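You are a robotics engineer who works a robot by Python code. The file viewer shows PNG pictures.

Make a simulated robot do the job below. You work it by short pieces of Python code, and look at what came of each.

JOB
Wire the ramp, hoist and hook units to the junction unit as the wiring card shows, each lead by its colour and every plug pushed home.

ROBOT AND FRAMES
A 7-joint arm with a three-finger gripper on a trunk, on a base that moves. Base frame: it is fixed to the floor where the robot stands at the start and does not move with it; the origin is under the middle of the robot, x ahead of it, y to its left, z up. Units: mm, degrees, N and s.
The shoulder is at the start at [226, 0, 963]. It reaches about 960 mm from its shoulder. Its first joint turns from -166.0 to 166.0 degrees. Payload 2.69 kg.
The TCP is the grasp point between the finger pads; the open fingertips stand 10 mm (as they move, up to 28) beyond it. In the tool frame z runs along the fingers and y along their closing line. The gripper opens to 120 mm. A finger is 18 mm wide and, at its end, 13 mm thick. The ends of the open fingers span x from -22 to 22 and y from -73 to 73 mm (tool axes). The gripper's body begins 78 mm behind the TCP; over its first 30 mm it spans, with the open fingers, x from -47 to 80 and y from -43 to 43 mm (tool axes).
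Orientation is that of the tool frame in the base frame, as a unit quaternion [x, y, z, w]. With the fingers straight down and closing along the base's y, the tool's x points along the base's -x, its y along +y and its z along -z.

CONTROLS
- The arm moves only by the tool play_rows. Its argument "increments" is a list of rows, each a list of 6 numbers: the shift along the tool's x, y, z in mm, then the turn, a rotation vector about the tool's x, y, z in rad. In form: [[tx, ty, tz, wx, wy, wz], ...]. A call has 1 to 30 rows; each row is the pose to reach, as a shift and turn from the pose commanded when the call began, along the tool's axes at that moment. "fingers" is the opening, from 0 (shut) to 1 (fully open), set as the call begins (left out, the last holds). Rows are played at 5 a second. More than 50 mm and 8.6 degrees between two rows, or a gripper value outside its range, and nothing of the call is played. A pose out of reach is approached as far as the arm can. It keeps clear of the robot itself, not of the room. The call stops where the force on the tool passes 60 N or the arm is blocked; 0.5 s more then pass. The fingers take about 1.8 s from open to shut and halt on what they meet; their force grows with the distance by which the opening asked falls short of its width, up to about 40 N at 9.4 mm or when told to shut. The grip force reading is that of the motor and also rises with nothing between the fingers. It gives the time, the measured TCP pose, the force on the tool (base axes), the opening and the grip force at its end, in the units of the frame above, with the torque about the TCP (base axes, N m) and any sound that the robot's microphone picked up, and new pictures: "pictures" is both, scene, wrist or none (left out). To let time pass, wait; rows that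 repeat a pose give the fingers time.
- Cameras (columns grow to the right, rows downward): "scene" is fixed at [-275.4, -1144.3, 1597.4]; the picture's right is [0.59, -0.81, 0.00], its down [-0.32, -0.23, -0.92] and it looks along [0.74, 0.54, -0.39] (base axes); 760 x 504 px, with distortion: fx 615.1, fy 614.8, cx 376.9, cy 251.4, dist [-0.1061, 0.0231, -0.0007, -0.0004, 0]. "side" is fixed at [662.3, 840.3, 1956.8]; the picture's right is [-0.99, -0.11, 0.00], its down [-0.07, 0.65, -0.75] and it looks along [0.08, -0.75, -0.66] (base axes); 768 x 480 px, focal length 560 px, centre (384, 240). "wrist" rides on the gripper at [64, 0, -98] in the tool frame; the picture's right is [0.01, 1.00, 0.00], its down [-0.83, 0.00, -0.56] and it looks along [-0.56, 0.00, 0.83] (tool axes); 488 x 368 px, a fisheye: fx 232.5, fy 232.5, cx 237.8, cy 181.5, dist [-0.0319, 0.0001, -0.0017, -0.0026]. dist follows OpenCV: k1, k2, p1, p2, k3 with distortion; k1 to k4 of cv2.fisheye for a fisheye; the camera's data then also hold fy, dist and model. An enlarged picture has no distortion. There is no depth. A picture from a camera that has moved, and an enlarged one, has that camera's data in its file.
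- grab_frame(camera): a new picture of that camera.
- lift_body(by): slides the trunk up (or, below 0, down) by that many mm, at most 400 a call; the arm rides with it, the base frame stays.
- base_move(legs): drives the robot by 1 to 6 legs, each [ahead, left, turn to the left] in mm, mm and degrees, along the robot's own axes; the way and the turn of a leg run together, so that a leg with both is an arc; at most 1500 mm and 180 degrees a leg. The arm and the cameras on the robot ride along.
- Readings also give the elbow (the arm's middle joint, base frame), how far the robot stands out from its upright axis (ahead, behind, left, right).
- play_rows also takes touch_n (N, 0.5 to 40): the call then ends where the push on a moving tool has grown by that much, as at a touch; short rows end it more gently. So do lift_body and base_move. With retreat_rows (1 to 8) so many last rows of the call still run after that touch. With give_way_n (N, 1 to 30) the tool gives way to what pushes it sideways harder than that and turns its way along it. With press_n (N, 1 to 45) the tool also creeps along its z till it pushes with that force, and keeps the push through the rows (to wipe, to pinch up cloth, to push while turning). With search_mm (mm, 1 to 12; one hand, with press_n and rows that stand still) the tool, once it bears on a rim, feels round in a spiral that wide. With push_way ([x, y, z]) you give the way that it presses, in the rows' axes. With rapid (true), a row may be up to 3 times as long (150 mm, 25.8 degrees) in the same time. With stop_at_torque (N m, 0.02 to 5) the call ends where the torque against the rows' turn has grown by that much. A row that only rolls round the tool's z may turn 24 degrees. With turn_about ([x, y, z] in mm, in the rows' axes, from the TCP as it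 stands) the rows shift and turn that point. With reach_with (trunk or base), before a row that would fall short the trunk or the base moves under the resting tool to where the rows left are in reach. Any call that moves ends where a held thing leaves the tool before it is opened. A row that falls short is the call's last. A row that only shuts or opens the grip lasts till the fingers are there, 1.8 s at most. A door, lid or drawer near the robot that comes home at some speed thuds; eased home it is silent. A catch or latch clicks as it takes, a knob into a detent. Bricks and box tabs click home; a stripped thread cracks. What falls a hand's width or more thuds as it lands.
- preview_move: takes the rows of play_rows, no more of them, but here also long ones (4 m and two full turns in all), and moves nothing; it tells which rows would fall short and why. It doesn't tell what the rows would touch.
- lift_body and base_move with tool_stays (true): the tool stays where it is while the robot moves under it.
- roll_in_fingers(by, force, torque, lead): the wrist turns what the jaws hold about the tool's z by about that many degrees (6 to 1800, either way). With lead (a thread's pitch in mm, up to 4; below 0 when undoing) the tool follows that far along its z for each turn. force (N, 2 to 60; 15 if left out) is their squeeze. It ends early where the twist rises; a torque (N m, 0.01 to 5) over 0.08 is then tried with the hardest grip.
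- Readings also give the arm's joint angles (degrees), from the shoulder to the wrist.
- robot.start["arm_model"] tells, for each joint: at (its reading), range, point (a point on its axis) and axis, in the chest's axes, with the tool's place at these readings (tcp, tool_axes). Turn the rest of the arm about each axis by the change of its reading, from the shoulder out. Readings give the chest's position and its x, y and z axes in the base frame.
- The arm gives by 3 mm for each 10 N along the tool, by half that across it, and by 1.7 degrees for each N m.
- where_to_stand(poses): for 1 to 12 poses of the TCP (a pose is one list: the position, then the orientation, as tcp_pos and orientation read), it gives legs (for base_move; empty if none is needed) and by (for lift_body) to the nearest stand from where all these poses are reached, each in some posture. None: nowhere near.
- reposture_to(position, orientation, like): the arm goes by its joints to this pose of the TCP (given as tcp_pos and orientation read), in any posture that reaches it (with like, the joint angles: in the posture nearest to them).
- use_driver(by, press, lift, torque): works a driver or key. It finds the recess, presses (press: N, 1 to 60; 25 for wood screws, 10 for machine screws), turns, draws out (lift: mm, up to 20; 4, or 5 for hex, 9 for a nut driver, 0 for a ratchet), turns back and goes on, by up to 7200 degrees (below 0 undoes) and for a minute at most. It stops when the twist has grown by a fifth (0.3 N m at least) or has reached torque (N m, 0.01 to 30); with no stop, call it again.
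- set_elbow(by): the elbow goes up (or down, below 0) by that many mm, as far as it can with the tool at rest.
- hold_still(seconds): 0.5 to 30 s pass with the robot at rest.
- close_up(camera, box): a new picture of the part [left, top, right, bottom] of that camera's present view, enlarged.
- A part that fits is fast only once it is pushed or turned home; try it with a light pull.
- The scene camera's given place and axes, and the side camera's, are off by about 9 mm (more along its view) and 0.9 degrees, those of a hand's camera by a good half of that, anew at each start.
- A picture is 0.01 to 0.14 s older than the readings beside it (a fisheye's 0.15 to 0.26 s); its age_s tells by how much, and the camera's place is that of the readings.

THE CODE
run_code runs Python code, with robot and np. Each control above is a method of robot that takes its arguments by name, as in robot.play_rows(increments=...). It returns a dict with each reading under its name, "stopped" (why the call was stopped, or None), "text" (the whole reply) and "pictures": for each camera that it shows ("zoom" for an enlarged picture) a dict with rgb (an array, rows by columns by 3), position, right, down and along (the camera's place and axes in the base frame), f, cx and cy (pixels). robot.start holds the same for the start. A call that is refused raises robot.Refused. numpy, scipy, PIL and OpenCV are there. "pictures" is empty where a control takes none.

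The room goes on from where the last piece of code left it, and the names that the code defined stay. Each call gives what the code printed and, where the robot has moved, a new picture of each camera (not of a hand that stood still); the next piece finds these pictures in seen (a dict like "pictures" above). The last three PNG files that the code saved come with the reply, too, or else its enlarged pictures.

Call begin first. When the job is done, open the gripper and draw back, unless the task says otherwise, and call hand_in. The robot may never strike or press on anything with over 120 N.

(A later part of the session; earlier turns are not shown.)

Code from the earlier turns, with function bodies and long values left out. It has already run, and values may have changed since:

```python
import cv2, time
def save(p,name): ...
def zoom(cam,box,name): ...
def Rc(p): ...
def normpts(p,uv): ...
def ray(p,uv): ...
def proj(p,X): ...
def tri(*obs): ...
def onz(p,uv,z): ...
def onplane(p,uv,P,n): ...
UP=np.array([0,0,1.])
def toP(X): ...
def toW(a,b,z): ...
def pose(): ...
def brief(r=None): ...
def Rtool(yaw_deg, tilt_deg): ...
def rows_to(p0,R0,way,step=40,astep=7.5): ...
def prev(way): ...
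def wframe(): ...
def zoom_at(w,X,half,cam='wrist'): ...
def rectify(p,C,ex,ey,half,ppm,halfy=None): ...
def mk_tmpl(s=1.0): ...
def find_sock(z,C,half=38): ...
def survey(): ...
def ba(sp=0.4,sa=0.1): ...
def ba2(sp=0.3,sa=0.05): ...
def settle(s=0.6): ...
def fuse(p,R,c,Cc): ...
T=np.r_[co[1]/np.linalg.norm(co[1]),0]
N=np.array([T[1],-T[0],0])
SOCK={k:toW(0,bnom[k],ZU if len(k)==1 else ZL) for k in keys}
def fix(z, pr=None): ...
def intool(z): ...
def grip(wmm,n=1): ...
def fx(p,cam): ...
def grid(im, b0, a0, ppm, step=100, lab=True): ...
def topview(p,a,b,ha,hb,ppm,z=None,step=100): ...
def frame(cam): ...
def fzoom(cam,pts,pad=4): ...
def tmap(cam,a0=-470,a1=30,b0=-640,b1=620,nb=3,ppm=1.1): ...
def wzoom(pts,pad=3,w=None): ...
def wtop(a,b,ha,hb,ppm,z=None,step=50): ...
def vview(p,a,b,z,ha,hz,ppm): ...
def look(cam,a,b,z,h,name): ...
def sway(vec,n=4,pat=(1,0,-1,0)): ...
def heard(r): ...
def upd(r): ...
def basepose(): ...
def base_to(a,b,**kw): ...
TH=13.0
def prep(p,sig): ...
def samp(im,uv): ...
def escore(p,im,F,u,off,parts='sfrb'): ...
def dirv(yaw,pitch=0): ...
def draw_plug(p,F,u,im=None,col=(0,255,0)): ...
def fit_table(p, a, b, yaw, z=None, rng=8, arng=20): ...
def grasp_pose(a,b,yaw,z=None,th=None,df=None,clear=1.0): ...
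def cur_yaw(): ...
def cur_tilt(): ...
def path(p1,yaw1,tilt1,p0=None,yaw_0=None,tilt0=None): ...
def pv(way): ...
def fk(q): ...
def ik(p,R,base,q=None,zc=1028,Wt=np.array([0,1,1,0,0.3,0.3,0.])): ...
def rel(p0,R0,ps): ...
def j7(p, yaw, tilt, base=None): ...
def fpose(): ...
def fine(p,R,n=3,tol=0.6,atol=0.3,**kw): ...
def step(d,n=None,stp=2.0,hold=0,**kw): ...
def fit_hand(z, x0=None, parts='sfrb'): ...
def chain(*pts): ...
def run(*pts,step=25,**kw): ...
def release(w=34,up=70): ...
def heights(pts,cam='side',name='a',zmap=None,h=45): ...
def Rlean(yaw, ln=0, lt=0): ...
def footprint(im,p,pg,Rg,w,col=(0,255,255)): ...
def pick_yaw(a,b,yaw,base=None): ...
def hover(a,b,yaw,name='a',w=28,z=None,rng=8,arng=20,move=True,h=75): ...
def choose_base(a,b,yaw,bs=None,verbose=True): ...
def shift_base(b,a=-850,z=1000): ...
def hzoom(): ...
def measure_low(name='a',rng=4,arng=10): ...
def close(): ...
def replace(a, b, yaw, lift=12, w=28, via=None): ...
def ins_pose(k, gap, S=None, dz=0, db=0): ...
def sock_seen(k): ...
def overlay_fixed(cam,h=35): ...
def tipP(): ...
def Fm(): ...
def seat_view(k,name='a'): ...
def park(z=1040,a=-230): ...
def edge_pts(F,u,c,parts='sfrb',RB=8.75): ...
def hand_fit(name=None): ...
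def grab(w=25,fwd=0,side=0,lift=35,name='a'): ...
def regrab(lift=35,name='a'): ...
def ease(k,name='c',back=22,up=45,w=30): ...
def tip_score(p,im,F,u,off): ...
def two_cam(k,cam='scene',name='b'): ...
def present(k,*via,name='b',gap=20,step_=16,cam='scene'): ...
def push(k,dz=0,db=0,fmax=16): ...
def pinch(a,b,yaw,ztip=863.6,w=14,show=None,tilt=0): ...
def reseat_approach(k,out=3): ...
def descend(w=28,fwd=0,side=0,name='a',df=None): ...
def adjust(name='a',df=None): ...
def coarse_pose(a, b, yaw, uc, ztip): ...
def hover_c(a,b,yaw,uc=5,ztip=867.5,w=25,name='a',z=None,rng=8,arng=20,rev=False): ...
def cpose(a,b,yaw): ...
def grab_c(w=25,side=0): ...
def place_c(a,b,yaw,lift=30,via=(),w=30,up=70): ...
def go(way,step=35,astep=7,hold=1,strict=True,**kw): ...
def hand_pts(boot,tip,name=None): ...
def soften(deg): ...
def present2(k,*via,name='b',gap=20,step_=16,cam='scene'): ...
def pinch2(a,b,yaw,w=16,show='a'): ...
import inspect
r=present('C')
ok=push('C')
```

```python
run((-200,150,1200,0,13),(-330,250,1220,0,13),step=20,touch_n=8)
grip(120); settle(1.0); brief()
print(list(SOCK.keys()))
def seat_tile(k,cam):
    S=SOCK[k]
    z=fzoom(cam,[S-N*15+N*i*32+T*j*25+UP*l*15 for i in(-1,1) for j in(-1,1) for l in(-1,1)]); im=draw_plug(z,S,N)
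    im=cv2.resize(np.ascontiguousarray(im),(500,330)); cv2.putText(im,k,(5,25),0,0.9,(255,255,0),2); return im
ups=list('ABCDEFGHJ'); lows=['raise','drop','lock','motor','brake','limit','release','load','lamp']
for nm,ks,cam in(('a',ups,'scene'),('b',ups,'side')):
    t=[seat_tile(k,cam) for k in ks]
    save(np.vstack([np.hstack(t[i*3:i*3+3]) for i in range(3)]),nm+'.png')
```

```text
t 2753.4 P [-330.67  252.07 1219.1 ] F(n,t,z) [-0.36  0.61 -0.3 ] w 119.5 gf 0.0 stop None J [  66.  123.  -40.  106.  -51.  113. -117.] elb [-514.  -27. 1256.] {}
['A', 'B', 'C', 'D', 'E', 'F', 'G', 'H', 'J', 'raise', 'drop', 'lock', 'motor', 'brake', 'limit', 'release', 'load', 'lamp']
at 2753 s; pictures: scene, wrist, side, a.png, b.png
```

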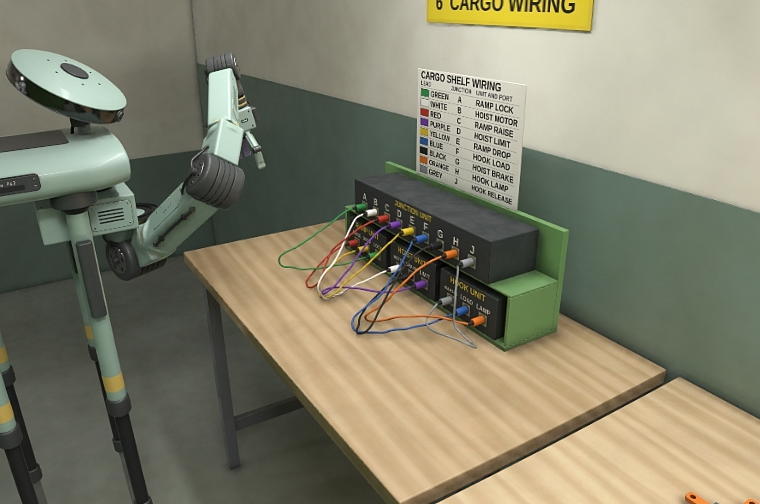

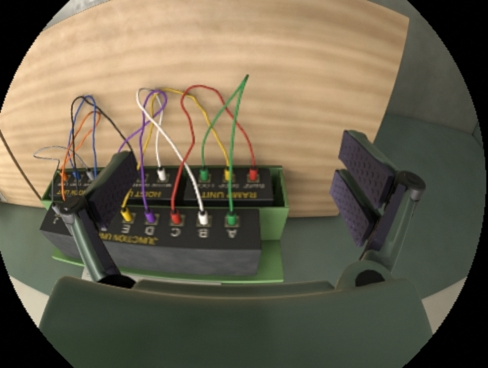

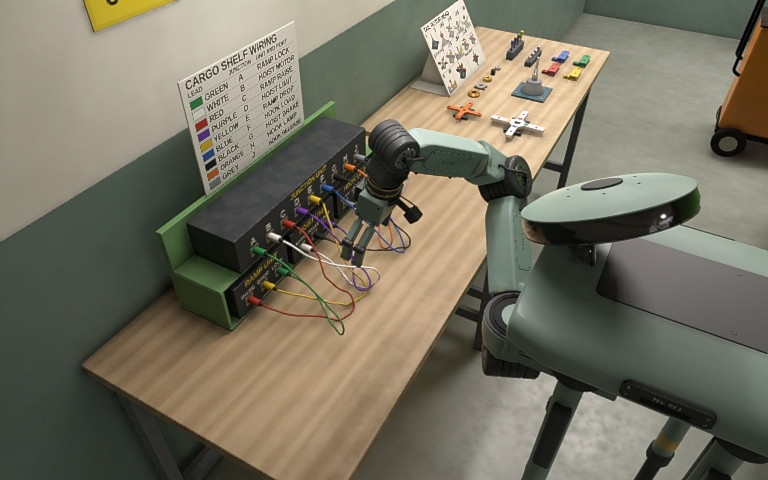

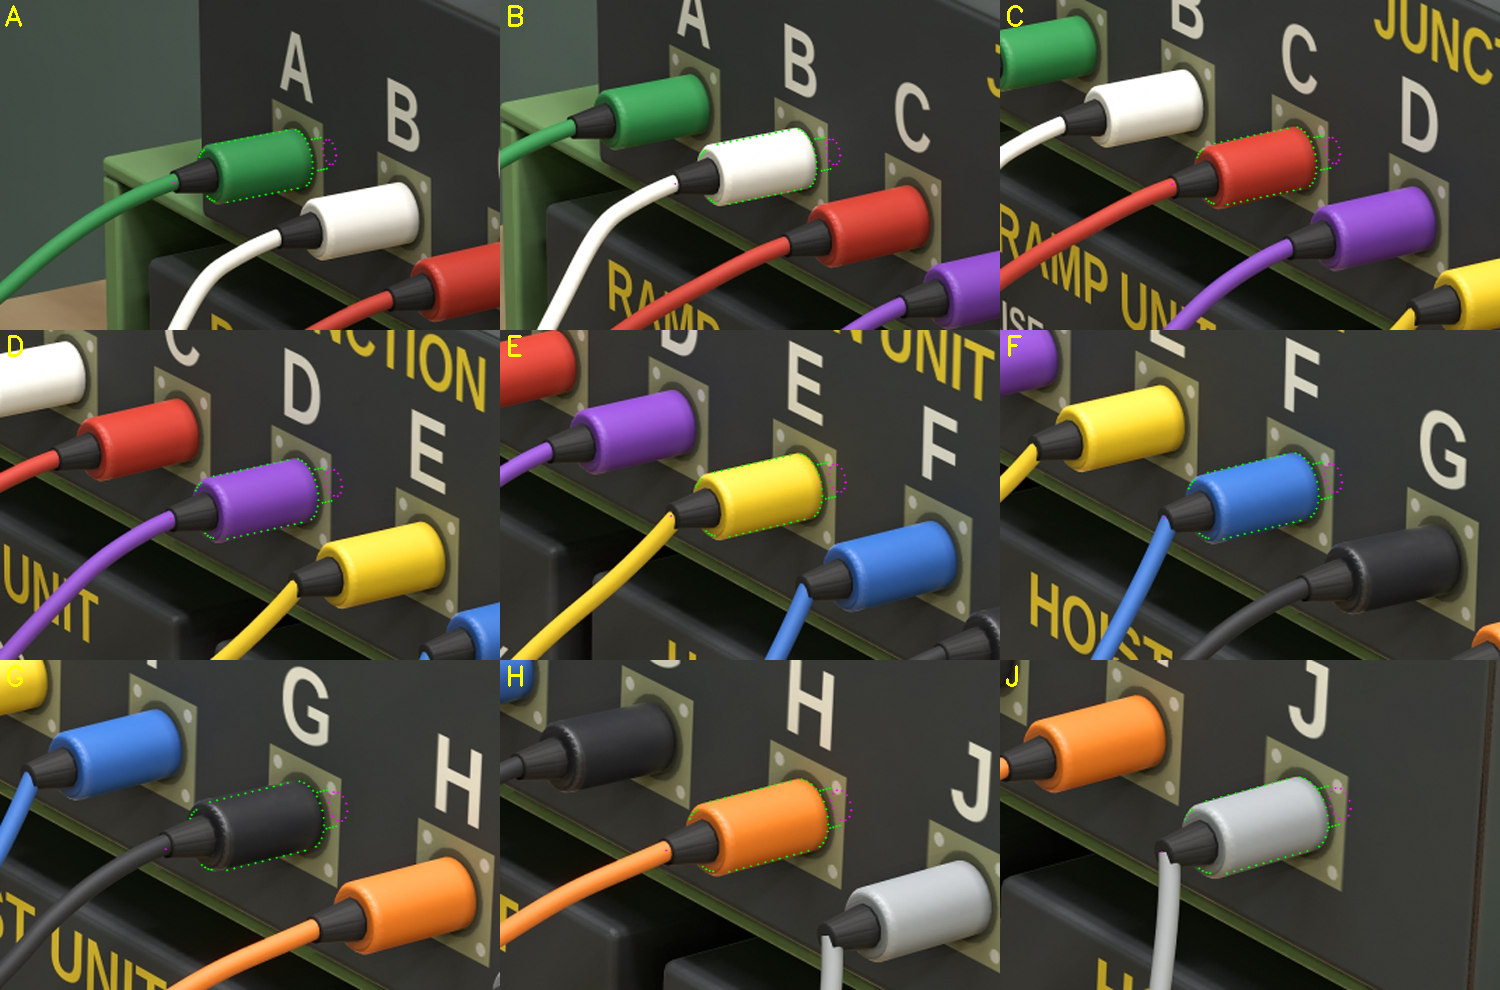

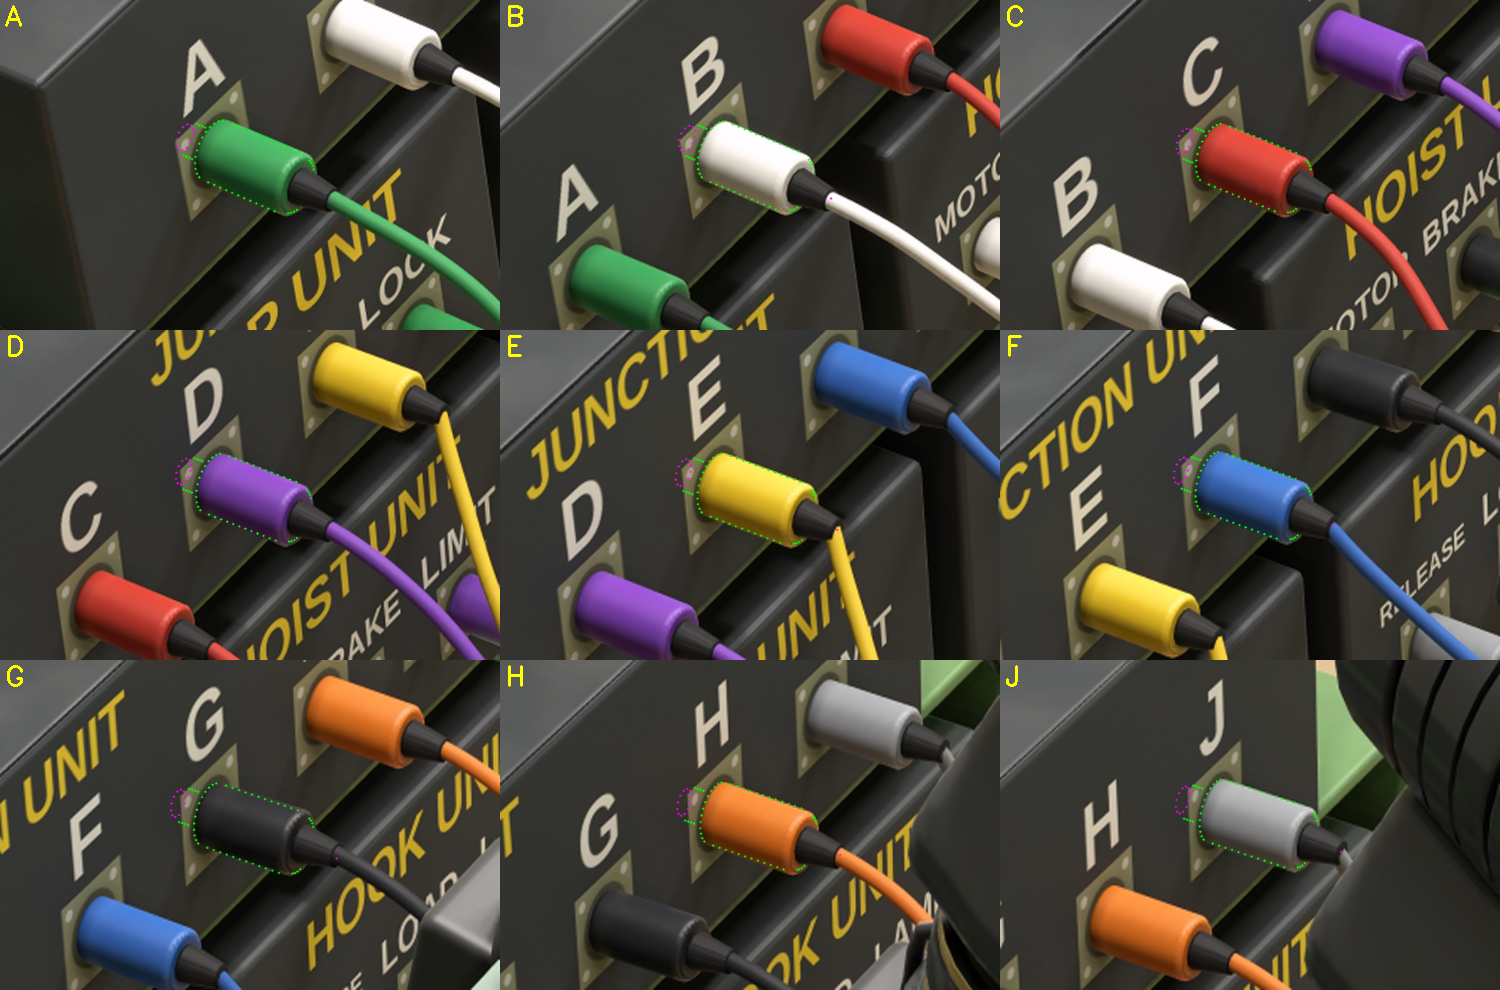

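```python
r=robot.base_move(legs=[[-200,0,0]]); print(r['text'][:300]); settle(1.0); brief()
for nm,ks,cam in(('a',lows,'scene'),('b',lows,'side')):
    t=[seat_tile(k,cam) for k in ks]
    save(np.vstack([np.hstack(t[i*3:i*3+3]) for i in range(3)]),nm+'.png')
z1=robot.close_up(camera='scene',box=[400,55,550,215])['pictures']['zoom']['rgb']
z2=robot.close_up(camera='scene',box=[270,165,530,365])['pictures']['zoom']['rgb']
h=700
save(np.hstack([cv2.resize(z,(int(z.shape[1]*h/z.shape[0]),h)) for z in (z1,z2)]),'c.png')
```

```text
time: 2755.4
tcp_pos: [595.9, 75.0, 1218.8]
orientation: [0.195, 0.974, -0.023, 0.11]
ft_force: [0.3, 0.0, -0.1]
wrist_torque: [0.01, 0.01, 0.01]
grip_width: 119.5
grasp_force: 0.2
joint angles: [66.3, 122.6, -40.1, 105.8, -51.1, 113.0, -116.7]
elbow: [319.7, -111.8, 1252.8]
trunk travel left (down,
t 2756.4 P [-527.48  250.04 1219.9 ] F(n,t,z) [-0.48 -0.42  0.1 ] w 119.5 gf 0.0 stop None J [  66.  123.  -40.  106.  -51.  113. -117.] elb [-711.  -28. 1256.] {}
at 2756 s; pictures: scene, wrist, side, a.png, b.png
```

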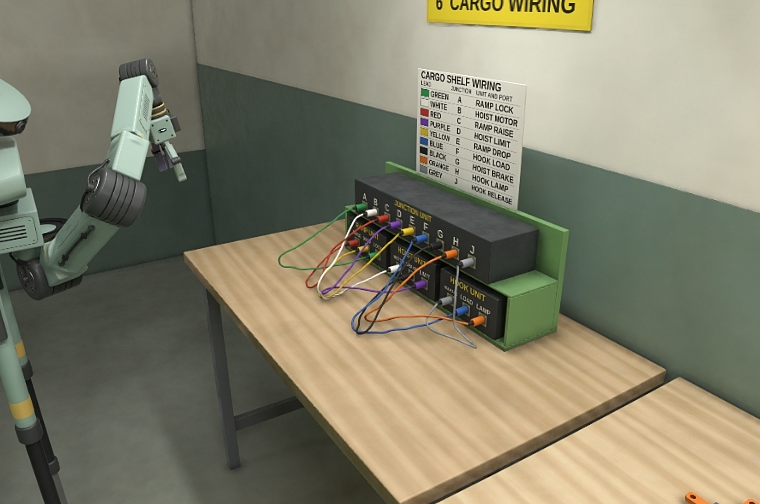

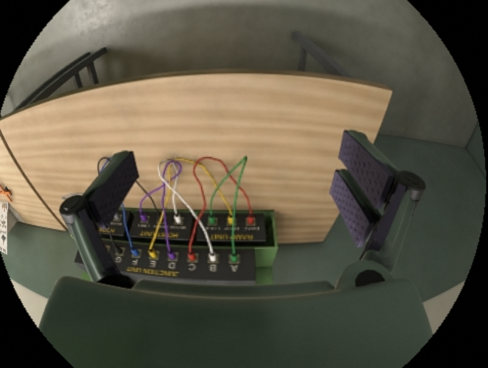

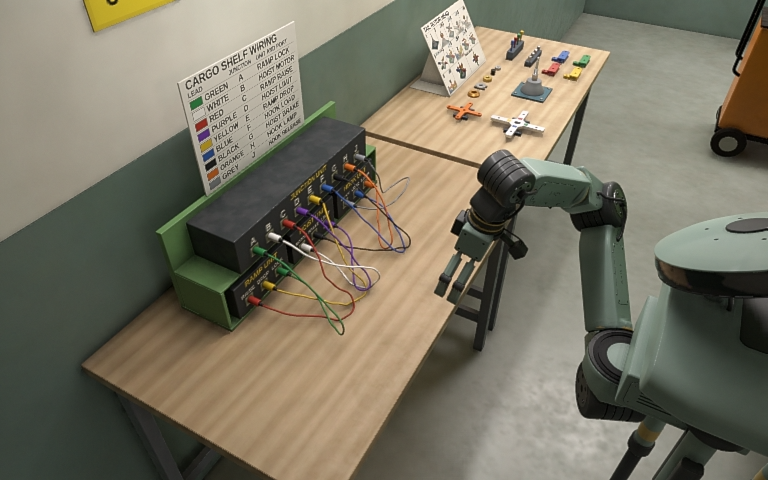

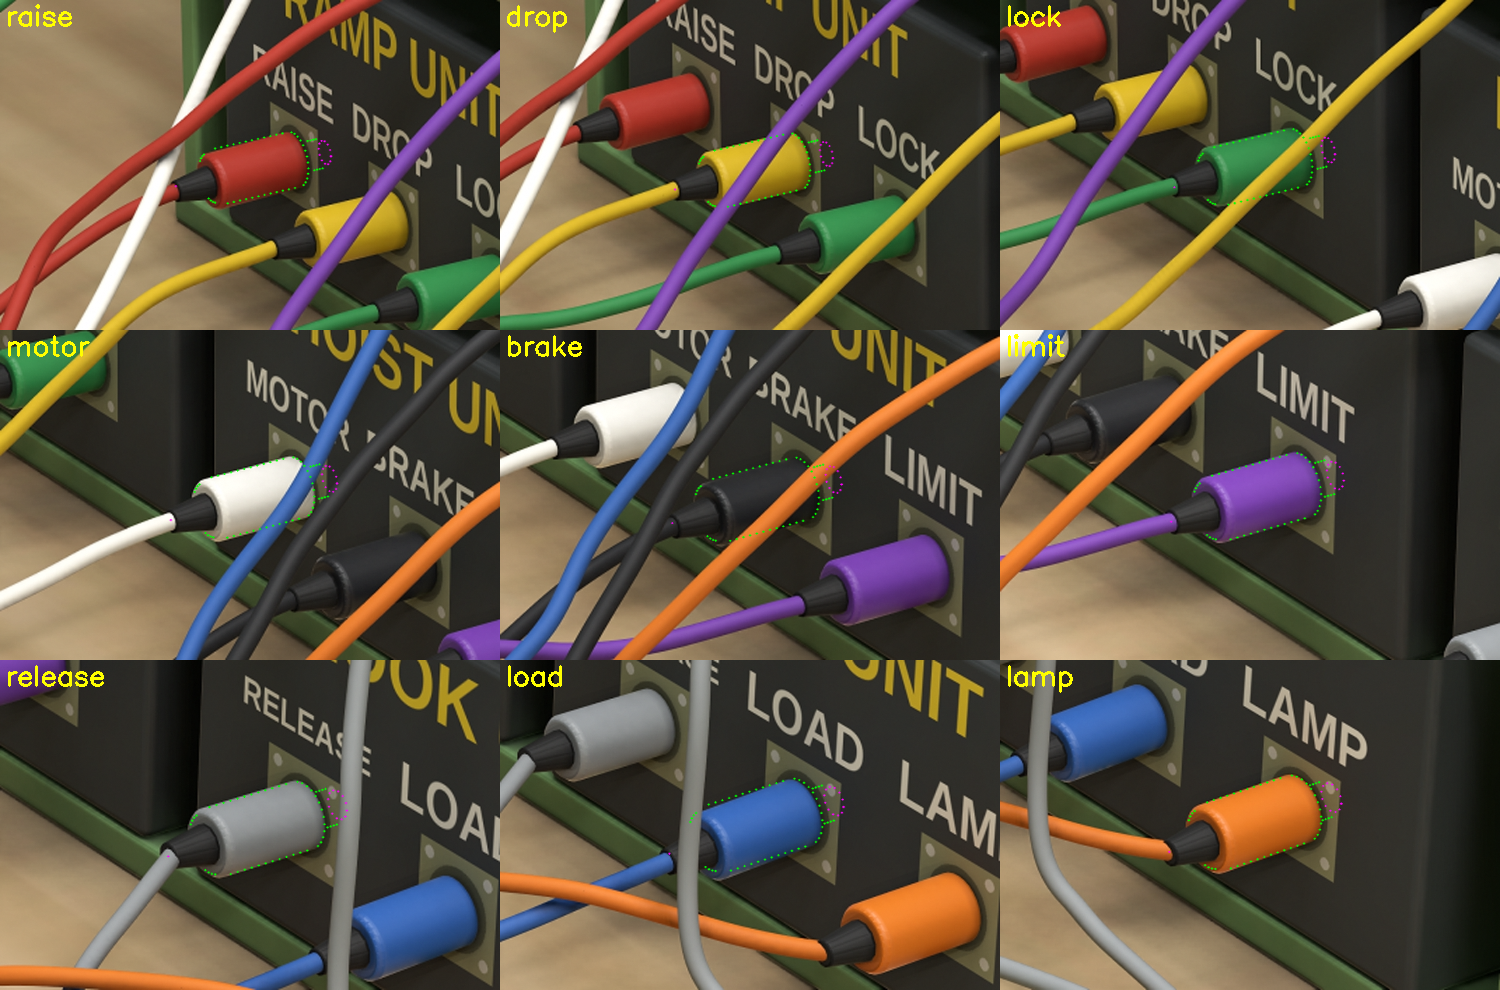

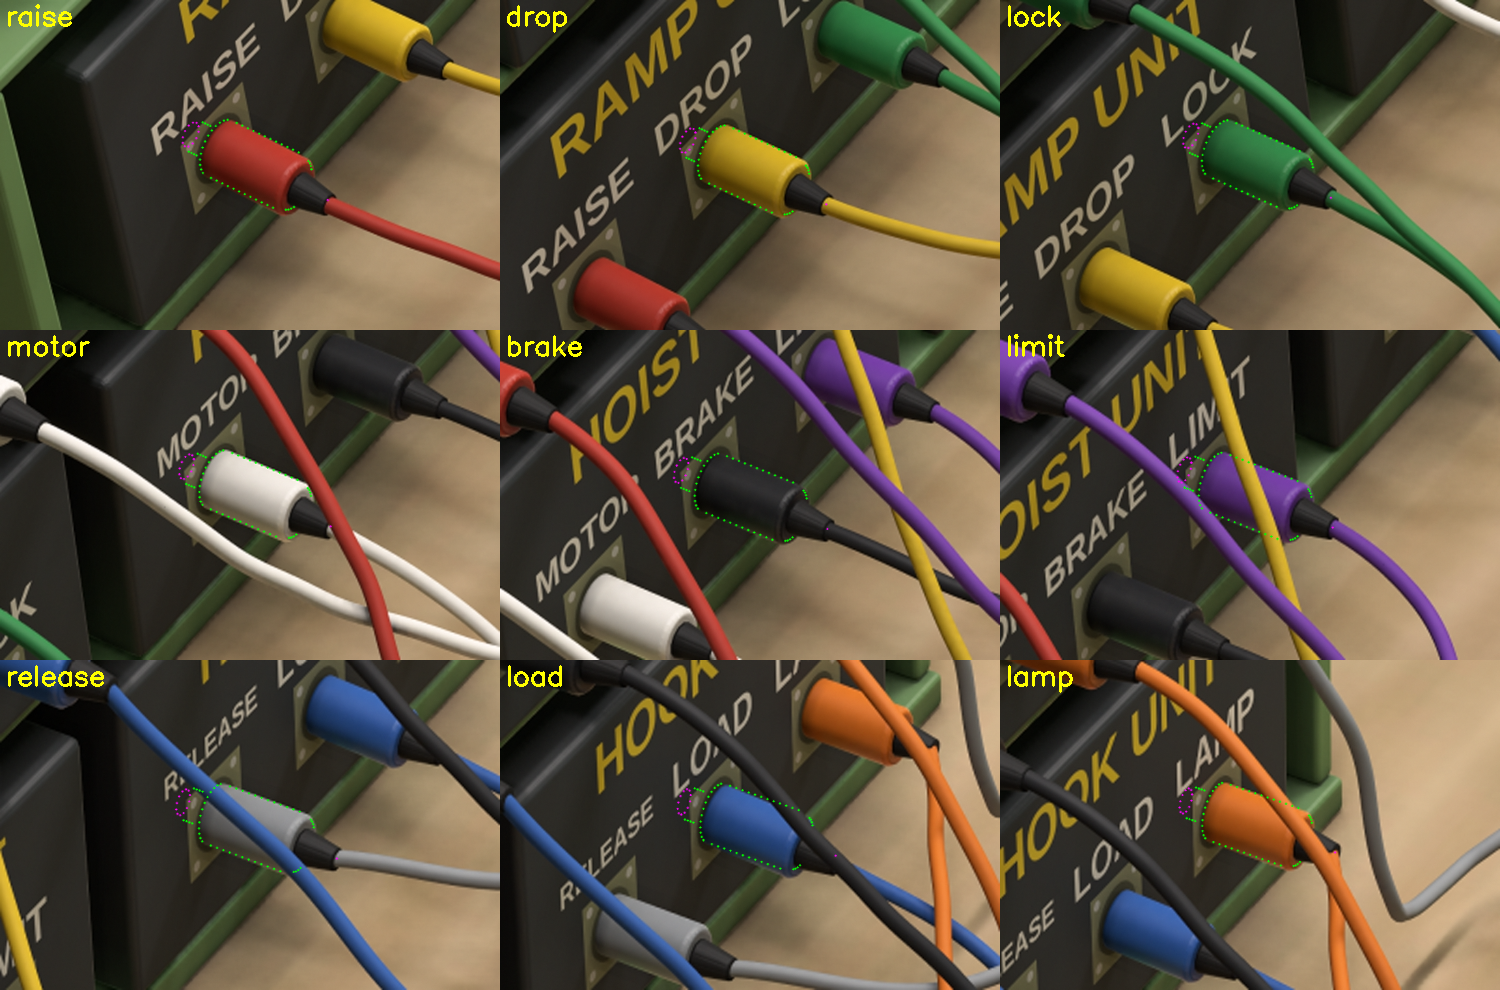

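```python
r=robot.hold_still(seconds=8); print([l for l in r['text'].split('\n') if 'heard' in l or 'sound' in l])
z1=robot.close_up(camera='scene',box=[400,55,550,215])['pictures']['zoom']['rgb']
z2=robot.close_up(camera='scene',box=[270,165,530,365])['pictures']['zoom']['rgb']
h=640
save(np.hstack([cv2.resize(z,(int(z.shape[1]*h/z.shape[0]),h)) for z in (z1,z2)]),'c.png')
t=[seat_tile(k,c) for c in('scene','side') for k in('load','E','C')]
save(np.vstack([np.hstack(t[:3]),np.hstack(t[3:])]),'a.png')
```

```text
[]
at 2764 s; pictures: scene, wrist, side, c.png, a.png
```

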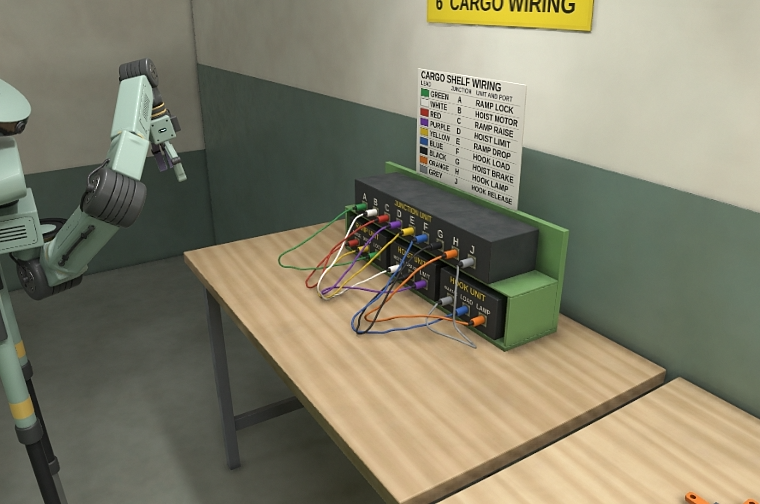

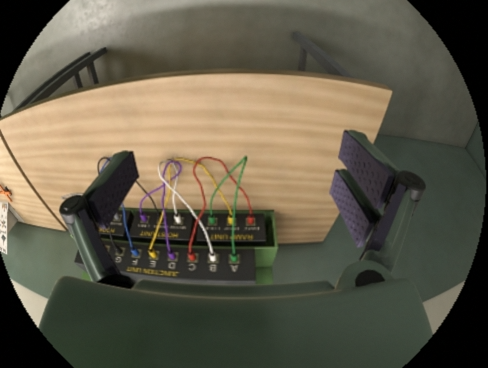

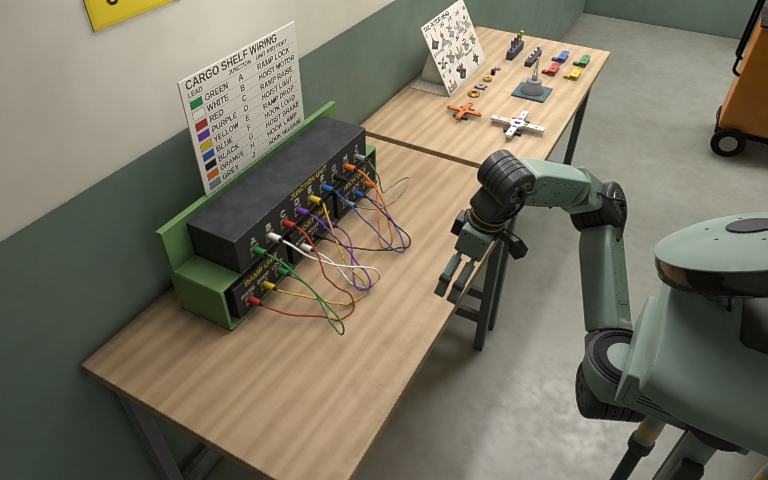

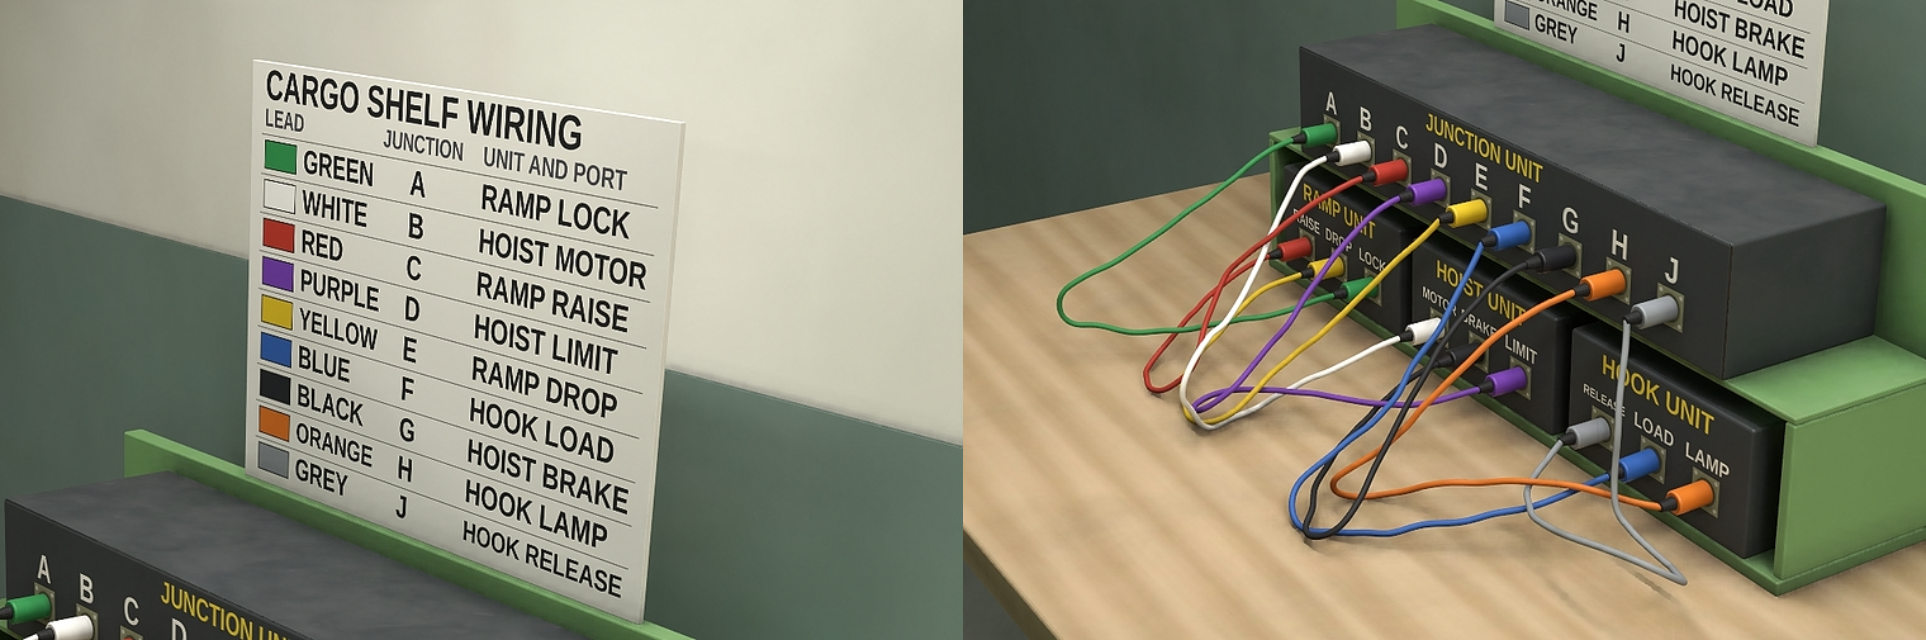

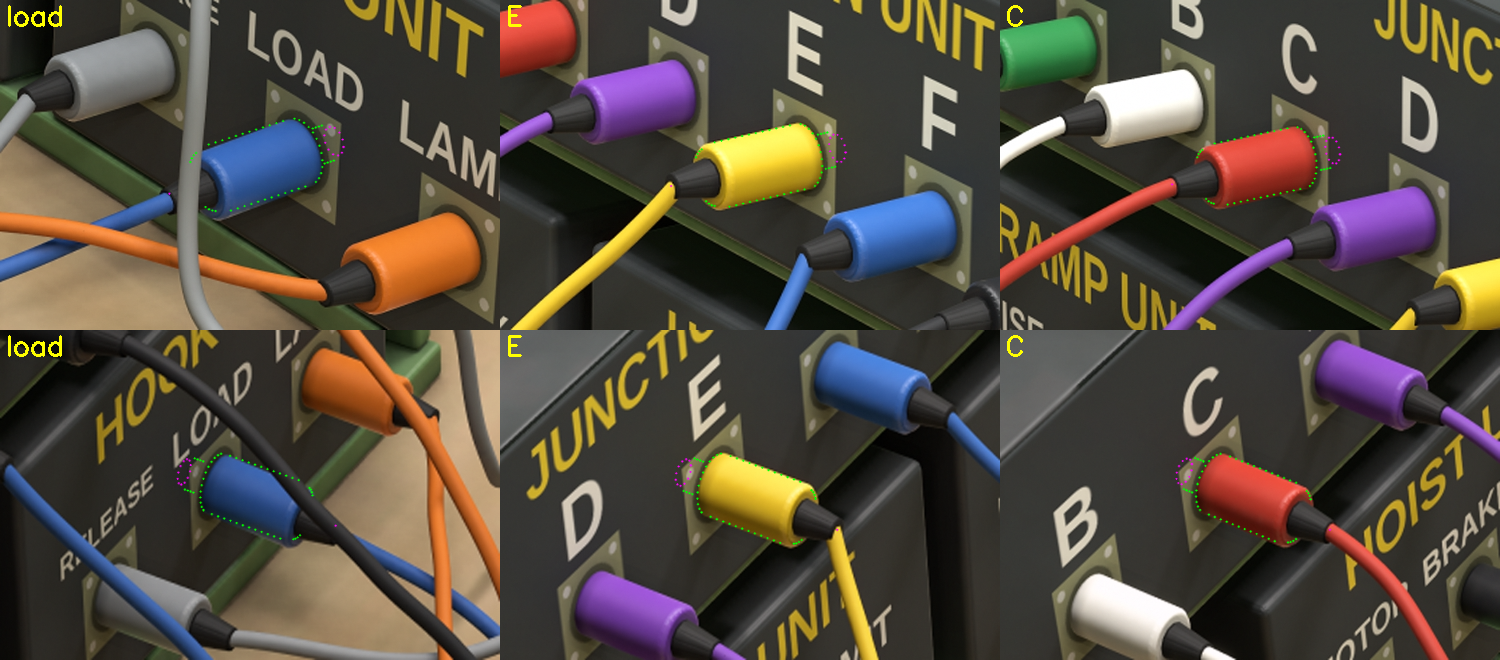

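```python
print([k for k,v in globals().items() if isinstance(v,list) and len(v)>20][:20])
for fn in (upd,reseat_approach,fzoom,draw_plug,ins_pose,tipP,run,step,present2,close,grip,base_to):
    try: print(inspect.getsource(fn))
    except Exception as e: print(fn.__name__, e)
def big(k,cam):
    S=SOCK[k]
    z=fzoom(cam,[S-N*24+N*i*30+T*j*12+UP*l*11 for i in(-1,1) for j in(-1,1) for l in(-1,1)]); im=draw_plug(z,S,N)
    im=cv2.resize(np.ascontiguousarray(im),(640,420)); cv2.putText(im,k,(5,25),0,0.9,(255,255,0),2); return im
t=[big(k,c) for c in('scene','side') for k in('release','load','lamp')]
save(np.vstack([np.hstack(t[:3]),np.hstack(t[3:])]),'a.png')
```

```text
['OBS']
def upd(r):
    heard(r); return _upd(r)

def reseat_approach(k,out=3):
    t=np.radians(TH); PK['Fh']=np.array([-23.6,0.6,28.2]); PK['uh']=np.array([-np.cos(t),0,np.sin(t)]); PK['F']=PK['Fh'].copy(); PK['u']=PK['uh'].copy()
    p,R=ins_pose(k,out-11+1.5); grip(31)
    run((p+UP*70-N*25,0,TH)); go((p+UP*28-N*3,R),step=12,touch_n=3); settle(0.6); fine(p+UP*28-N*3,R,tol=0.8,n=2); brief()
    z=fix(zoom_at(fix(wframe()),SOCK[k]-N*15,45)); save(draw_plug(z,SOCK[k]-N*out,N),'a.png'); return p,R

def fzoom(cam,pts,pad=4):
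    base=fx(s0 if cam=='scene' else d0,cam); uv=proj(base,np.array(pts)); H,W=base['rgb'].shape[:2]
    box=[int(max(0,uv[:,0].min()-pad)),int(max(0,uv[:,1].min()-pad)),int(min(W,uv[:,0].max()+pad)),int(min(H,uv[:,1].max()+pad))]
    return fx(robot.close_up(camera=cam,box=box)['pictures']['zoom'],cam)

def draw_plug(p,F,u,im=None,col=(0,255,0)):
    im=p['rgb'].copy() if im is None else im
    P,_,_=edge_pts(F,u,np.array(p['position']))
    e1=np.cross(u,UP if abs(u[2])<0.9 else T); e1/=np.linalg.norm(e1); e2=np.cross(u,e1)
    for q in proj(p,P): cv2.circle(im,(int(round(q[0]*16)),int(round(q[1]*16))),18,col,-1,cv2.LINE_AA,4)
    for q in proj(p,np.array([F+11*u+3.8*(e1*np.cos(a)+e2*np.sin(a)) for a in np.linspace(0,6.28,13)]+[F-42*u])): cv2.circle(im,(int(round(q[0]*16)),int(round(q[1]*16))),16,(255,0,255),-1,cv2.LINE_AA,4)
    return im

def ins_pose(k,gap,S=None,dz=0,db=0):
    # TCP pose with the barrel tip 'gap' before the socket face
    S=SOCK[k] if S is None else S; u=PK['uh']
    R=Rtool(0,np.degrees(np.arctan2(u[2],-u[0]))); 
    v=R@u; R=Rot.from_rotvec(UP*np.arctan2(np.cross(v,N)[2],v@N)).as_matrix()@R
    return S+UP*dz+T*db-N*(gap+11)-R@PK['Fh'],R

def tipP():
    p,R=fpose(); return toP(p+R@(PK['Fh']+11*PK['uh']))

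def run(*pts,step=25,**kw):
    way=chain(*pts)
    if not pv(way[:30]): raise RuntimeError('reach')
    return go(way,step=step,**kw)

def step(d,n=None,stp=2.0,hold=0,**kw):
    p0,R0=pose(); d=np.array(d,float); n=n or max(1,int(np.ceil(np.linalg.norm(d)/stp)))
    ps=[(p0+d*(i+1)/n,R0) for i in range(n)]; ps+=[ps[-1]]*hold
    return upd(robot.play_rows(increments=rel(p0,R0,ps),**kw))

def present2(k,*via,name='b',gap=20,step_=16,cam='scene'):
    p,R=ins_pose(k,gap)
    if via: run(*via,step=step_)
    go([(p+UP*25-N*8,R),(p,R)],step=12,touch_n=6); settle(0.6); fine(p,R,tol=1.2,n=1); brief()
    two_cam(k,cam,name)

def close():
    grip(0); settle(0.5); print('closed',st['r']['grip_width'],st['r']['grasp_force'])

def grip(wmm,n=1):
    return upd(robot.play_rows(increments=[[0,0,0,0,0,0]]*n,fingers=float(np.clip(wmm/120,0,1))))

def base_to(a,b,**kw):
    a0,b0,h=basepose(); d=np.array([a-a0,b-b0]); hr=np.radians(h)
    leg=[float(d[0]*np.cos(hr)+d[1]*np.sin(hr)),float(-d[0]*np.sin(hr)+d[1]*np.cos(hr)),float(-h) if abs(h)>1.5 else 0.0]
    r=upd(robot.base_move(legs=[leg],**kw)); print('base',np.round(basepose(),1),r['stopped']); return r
at 2764 s; pictures: a.png
```

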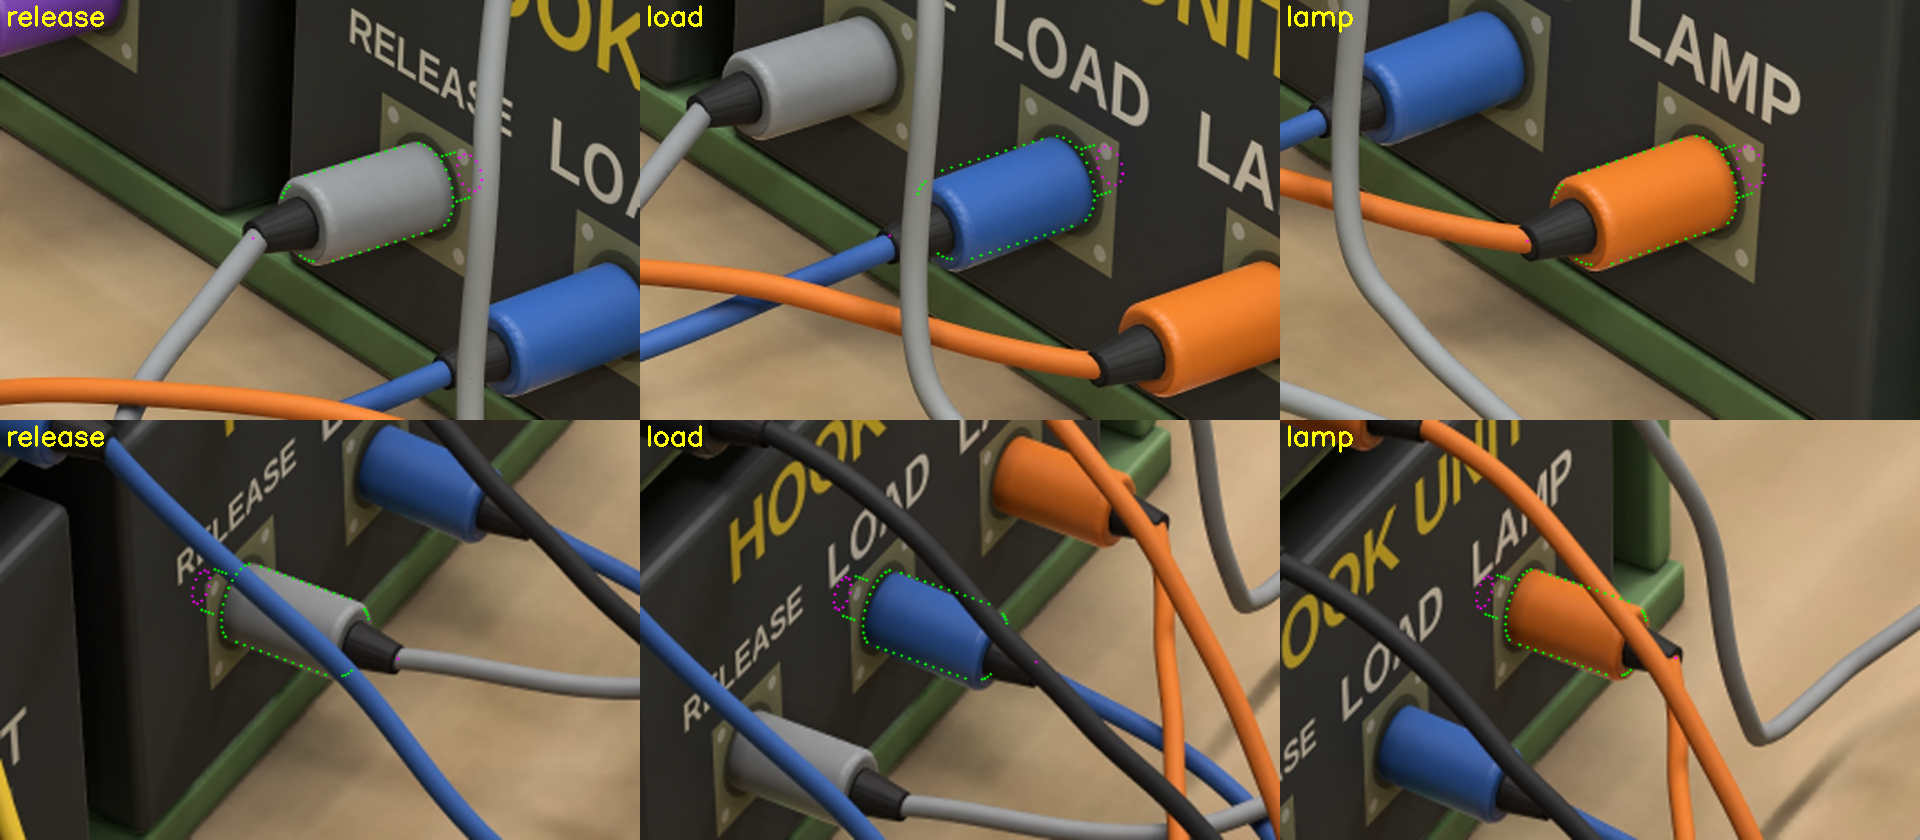

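```python
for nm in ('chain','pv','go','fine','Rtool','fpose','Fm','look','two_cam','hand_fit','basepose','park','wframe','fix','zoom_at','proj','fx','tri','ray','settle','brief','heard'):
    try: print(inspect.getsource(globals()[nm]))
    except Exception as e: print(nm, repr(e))
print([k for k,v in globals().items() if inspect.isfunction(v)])
pts=[toW(a,b,z) for a in(0,-260) for b in(-330,-130) for z in(862,1050)]
ZS=fzoom('scene',pts); ZD=fzoom('side',pts)
save(ZS['rgb'],'a.png'); save(ZD['rgb'],'b.png'); print(ZS['rgb'].shape,ZD['rgb'].shape)
```

```text
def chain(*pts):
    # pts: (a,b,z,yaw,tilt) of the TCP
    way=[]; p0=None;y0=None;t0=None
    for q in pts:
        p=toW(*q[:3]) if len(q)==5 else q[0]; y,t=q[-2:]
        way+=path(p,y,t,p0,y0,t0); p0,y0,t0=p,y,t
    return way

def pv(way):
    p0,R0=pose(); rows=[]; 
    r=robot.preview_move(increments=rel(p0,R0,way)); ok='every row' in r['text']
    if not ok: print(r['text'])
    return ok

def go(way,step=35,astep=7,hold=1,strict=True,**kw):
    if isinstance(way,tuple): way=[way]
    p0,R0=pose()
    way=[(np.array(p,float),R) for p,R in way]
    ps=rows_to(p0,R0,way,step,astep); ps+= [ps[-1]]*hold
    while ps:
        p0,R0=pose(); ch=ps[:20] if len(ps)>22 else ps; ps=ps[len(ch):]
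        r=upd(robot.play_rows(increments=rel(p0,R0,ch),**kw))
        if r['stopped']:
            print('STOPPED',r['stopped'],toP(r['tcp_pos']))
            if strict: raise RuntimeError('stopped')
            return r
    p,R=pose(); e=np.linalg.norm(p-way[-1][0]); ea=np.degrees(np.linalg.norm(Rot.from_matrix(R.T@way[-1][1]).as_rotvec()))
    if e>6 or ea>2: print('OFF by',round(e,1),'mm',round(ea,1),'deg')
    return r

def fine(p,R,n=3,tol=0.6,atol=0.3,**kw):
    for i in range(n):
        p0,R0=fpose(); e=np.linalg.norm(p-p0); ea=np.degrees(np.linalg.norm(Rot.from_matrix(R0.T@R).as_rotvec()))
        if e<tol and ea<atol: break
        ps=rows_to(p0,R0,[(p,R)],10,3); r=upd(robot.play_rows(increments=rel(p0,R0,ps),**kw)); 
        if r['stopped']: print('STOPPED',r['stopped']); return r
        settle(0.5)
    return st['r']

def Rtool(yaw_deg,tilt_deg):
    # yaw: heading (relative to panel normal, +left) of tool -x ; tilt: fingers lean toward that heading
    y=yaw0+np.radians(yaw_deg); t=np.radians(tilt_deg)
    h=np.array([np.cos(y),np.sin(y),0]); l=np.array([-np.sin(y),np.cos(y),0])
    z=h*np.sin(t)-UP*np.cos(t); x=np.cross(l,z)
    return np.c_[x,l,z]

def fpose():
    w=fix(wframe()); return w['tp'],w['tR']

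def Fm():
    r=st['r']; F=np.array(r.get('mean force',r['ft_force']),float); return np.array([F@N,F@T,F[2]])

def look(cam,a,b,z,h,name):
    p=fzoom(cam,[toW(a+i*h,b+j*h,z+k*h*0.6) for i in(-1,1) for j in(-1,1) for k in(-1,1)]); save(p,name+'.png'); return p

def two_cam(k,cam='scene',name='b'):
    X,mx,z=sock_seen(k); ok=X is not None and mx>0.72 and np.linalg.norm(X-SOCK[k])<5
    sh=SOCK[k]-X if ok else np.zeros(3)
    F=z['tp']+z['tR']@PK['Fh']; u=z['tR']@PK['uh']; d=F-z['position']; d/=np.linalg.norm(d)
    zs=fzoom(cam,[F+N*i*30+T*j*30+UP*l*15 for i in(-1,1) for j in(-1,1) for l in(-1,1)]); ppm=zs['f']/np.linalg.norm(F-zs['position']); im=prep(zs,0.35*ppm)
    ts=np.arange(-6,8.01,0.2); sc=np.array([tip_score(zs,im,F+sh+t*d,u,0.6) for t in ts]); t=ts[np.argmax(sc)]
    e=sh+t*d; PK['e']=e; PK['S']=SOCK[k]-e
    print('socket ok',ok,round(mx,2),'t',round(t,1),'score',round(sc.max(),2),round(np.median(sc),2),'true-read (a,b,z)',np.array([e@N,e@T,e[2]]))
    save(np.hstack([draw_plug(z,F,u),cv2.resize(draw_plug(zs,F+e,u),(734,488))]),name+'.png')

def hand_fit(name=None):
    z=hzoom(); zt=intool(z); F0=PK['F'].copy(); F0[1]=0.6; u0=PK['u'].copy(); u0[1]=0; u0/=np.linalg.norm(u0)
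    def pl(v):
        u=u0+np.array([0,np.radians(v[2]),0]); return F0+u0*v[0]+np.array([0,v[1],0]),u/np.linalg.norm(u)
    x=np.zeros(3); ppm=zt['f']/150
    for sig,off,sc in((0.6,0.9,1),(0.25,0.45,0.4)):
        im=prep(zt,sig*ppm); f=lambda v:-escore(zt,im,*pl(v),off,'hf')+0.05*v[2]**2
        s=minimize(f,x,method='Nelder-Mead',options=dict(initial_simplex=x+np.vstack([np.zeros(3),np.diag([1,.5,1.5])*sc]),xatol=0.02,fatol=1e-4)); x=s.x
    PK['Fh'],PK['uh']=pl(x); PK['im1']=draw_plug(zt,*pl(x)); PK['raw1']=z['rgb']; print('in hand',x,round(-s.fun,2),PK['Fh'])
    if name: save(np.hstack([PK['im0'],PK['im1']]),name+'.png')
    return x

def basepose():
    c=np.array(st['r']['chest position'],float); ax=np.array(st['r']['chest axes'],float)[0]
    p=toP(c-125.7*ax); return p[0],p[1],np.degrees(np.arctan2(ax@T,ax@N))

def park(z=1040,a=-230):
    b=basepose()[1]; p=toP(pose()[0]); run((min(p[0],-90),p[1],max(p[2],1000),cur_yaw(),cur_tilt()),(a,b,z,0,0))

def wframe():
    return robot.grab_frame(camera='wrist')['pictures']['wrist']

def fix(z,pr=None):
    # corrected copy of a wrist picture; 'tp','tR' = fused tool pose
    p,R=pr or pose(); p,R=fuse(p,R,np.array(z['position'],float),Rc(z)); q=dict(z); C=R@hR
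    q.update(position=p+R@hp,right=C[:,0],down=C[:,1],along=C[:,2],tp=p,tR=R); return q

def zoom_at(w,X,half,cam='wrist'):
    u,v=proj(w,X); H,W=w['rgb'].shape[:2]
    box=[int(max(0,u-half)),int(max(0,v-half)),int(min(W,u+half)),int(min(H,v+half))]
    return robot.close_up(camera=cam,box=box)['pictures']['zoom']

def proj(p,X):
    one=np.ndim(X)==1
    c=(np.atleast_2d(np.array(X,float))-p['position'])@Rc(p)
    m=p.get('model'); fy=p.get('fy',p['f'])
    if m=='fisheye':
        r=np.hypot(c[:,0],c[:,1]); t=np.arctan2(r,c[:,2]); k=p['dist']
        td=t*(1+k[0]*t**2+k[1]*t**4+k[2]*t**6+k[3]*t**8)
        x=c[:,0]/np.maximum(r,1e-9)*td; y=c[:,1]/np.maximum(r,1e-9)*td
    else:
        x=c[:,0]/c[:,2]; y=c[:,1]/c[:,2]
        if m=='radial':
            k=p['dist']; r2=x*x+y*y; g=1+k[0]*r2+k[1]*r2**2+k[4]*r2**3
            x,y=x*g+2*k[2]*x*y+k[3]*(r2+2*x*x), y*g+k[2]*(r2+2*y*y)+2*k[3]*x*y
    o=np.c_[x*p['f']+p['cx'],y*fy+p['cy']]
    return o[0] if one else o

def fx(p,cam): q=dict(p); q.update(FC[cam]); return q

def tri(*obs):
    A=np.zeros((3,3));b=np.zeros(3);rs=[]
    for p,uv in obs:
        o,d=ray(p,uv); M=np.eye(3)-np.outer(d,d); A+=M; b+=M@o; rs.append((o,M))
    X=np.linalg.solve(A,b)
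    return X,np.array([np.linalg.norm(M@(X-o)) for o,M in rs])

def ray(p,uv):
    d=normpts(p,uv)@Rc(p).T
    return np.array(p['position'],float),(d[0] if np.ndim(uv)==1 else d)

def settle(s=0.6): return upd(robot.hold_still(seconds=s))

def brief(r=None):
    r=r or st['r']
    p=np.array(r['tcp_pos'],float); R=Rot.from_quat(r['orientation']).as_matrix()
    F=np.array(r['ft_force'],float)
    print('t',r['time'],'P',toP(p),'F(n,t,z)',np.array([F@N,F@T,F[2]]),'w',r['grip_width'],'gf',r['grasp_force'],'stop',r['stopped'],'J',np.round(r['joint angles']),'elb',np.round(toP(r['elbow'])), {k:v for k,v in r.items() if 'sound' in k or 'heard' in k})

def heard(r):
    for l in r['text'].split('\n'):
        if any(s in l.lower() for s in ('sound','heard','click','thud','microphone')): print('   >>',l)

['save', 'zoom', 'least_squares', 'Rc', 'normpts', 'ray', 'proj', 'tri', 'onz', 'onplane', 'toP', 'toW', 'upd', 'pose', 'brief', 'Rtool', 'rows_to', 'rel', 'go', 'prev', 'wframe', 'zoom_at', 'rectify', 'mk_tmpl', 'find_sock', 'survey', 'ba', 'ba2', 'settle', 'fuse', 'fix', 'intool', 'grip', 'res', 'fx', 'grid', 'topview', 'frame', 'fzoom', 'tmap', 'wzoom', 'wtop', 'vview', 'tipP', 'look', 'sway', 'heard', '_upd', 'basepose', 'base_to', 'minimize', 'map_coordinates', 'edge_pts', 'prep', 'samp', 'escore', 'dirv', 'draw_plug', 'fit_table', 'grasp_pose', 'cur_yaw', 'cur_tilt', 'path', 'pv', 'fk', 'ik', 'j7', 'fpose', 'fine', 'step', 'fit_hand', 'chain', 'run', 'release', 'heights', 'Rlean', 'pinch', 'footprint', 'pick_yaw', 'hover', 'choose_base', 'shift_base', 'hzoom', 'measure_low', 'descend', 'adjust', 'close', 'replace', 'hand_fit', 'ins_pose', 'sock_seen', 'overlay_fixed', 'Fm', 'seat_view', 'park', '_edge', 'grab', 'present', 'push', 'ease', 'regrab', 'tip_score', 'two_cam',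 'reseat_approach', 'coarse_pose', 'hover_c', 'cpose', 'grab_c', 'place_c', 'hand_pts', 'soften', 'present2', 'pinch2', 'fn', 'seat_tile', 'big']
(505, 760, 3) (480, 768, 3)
at 2764 s; pictures: a.png, b.png
```

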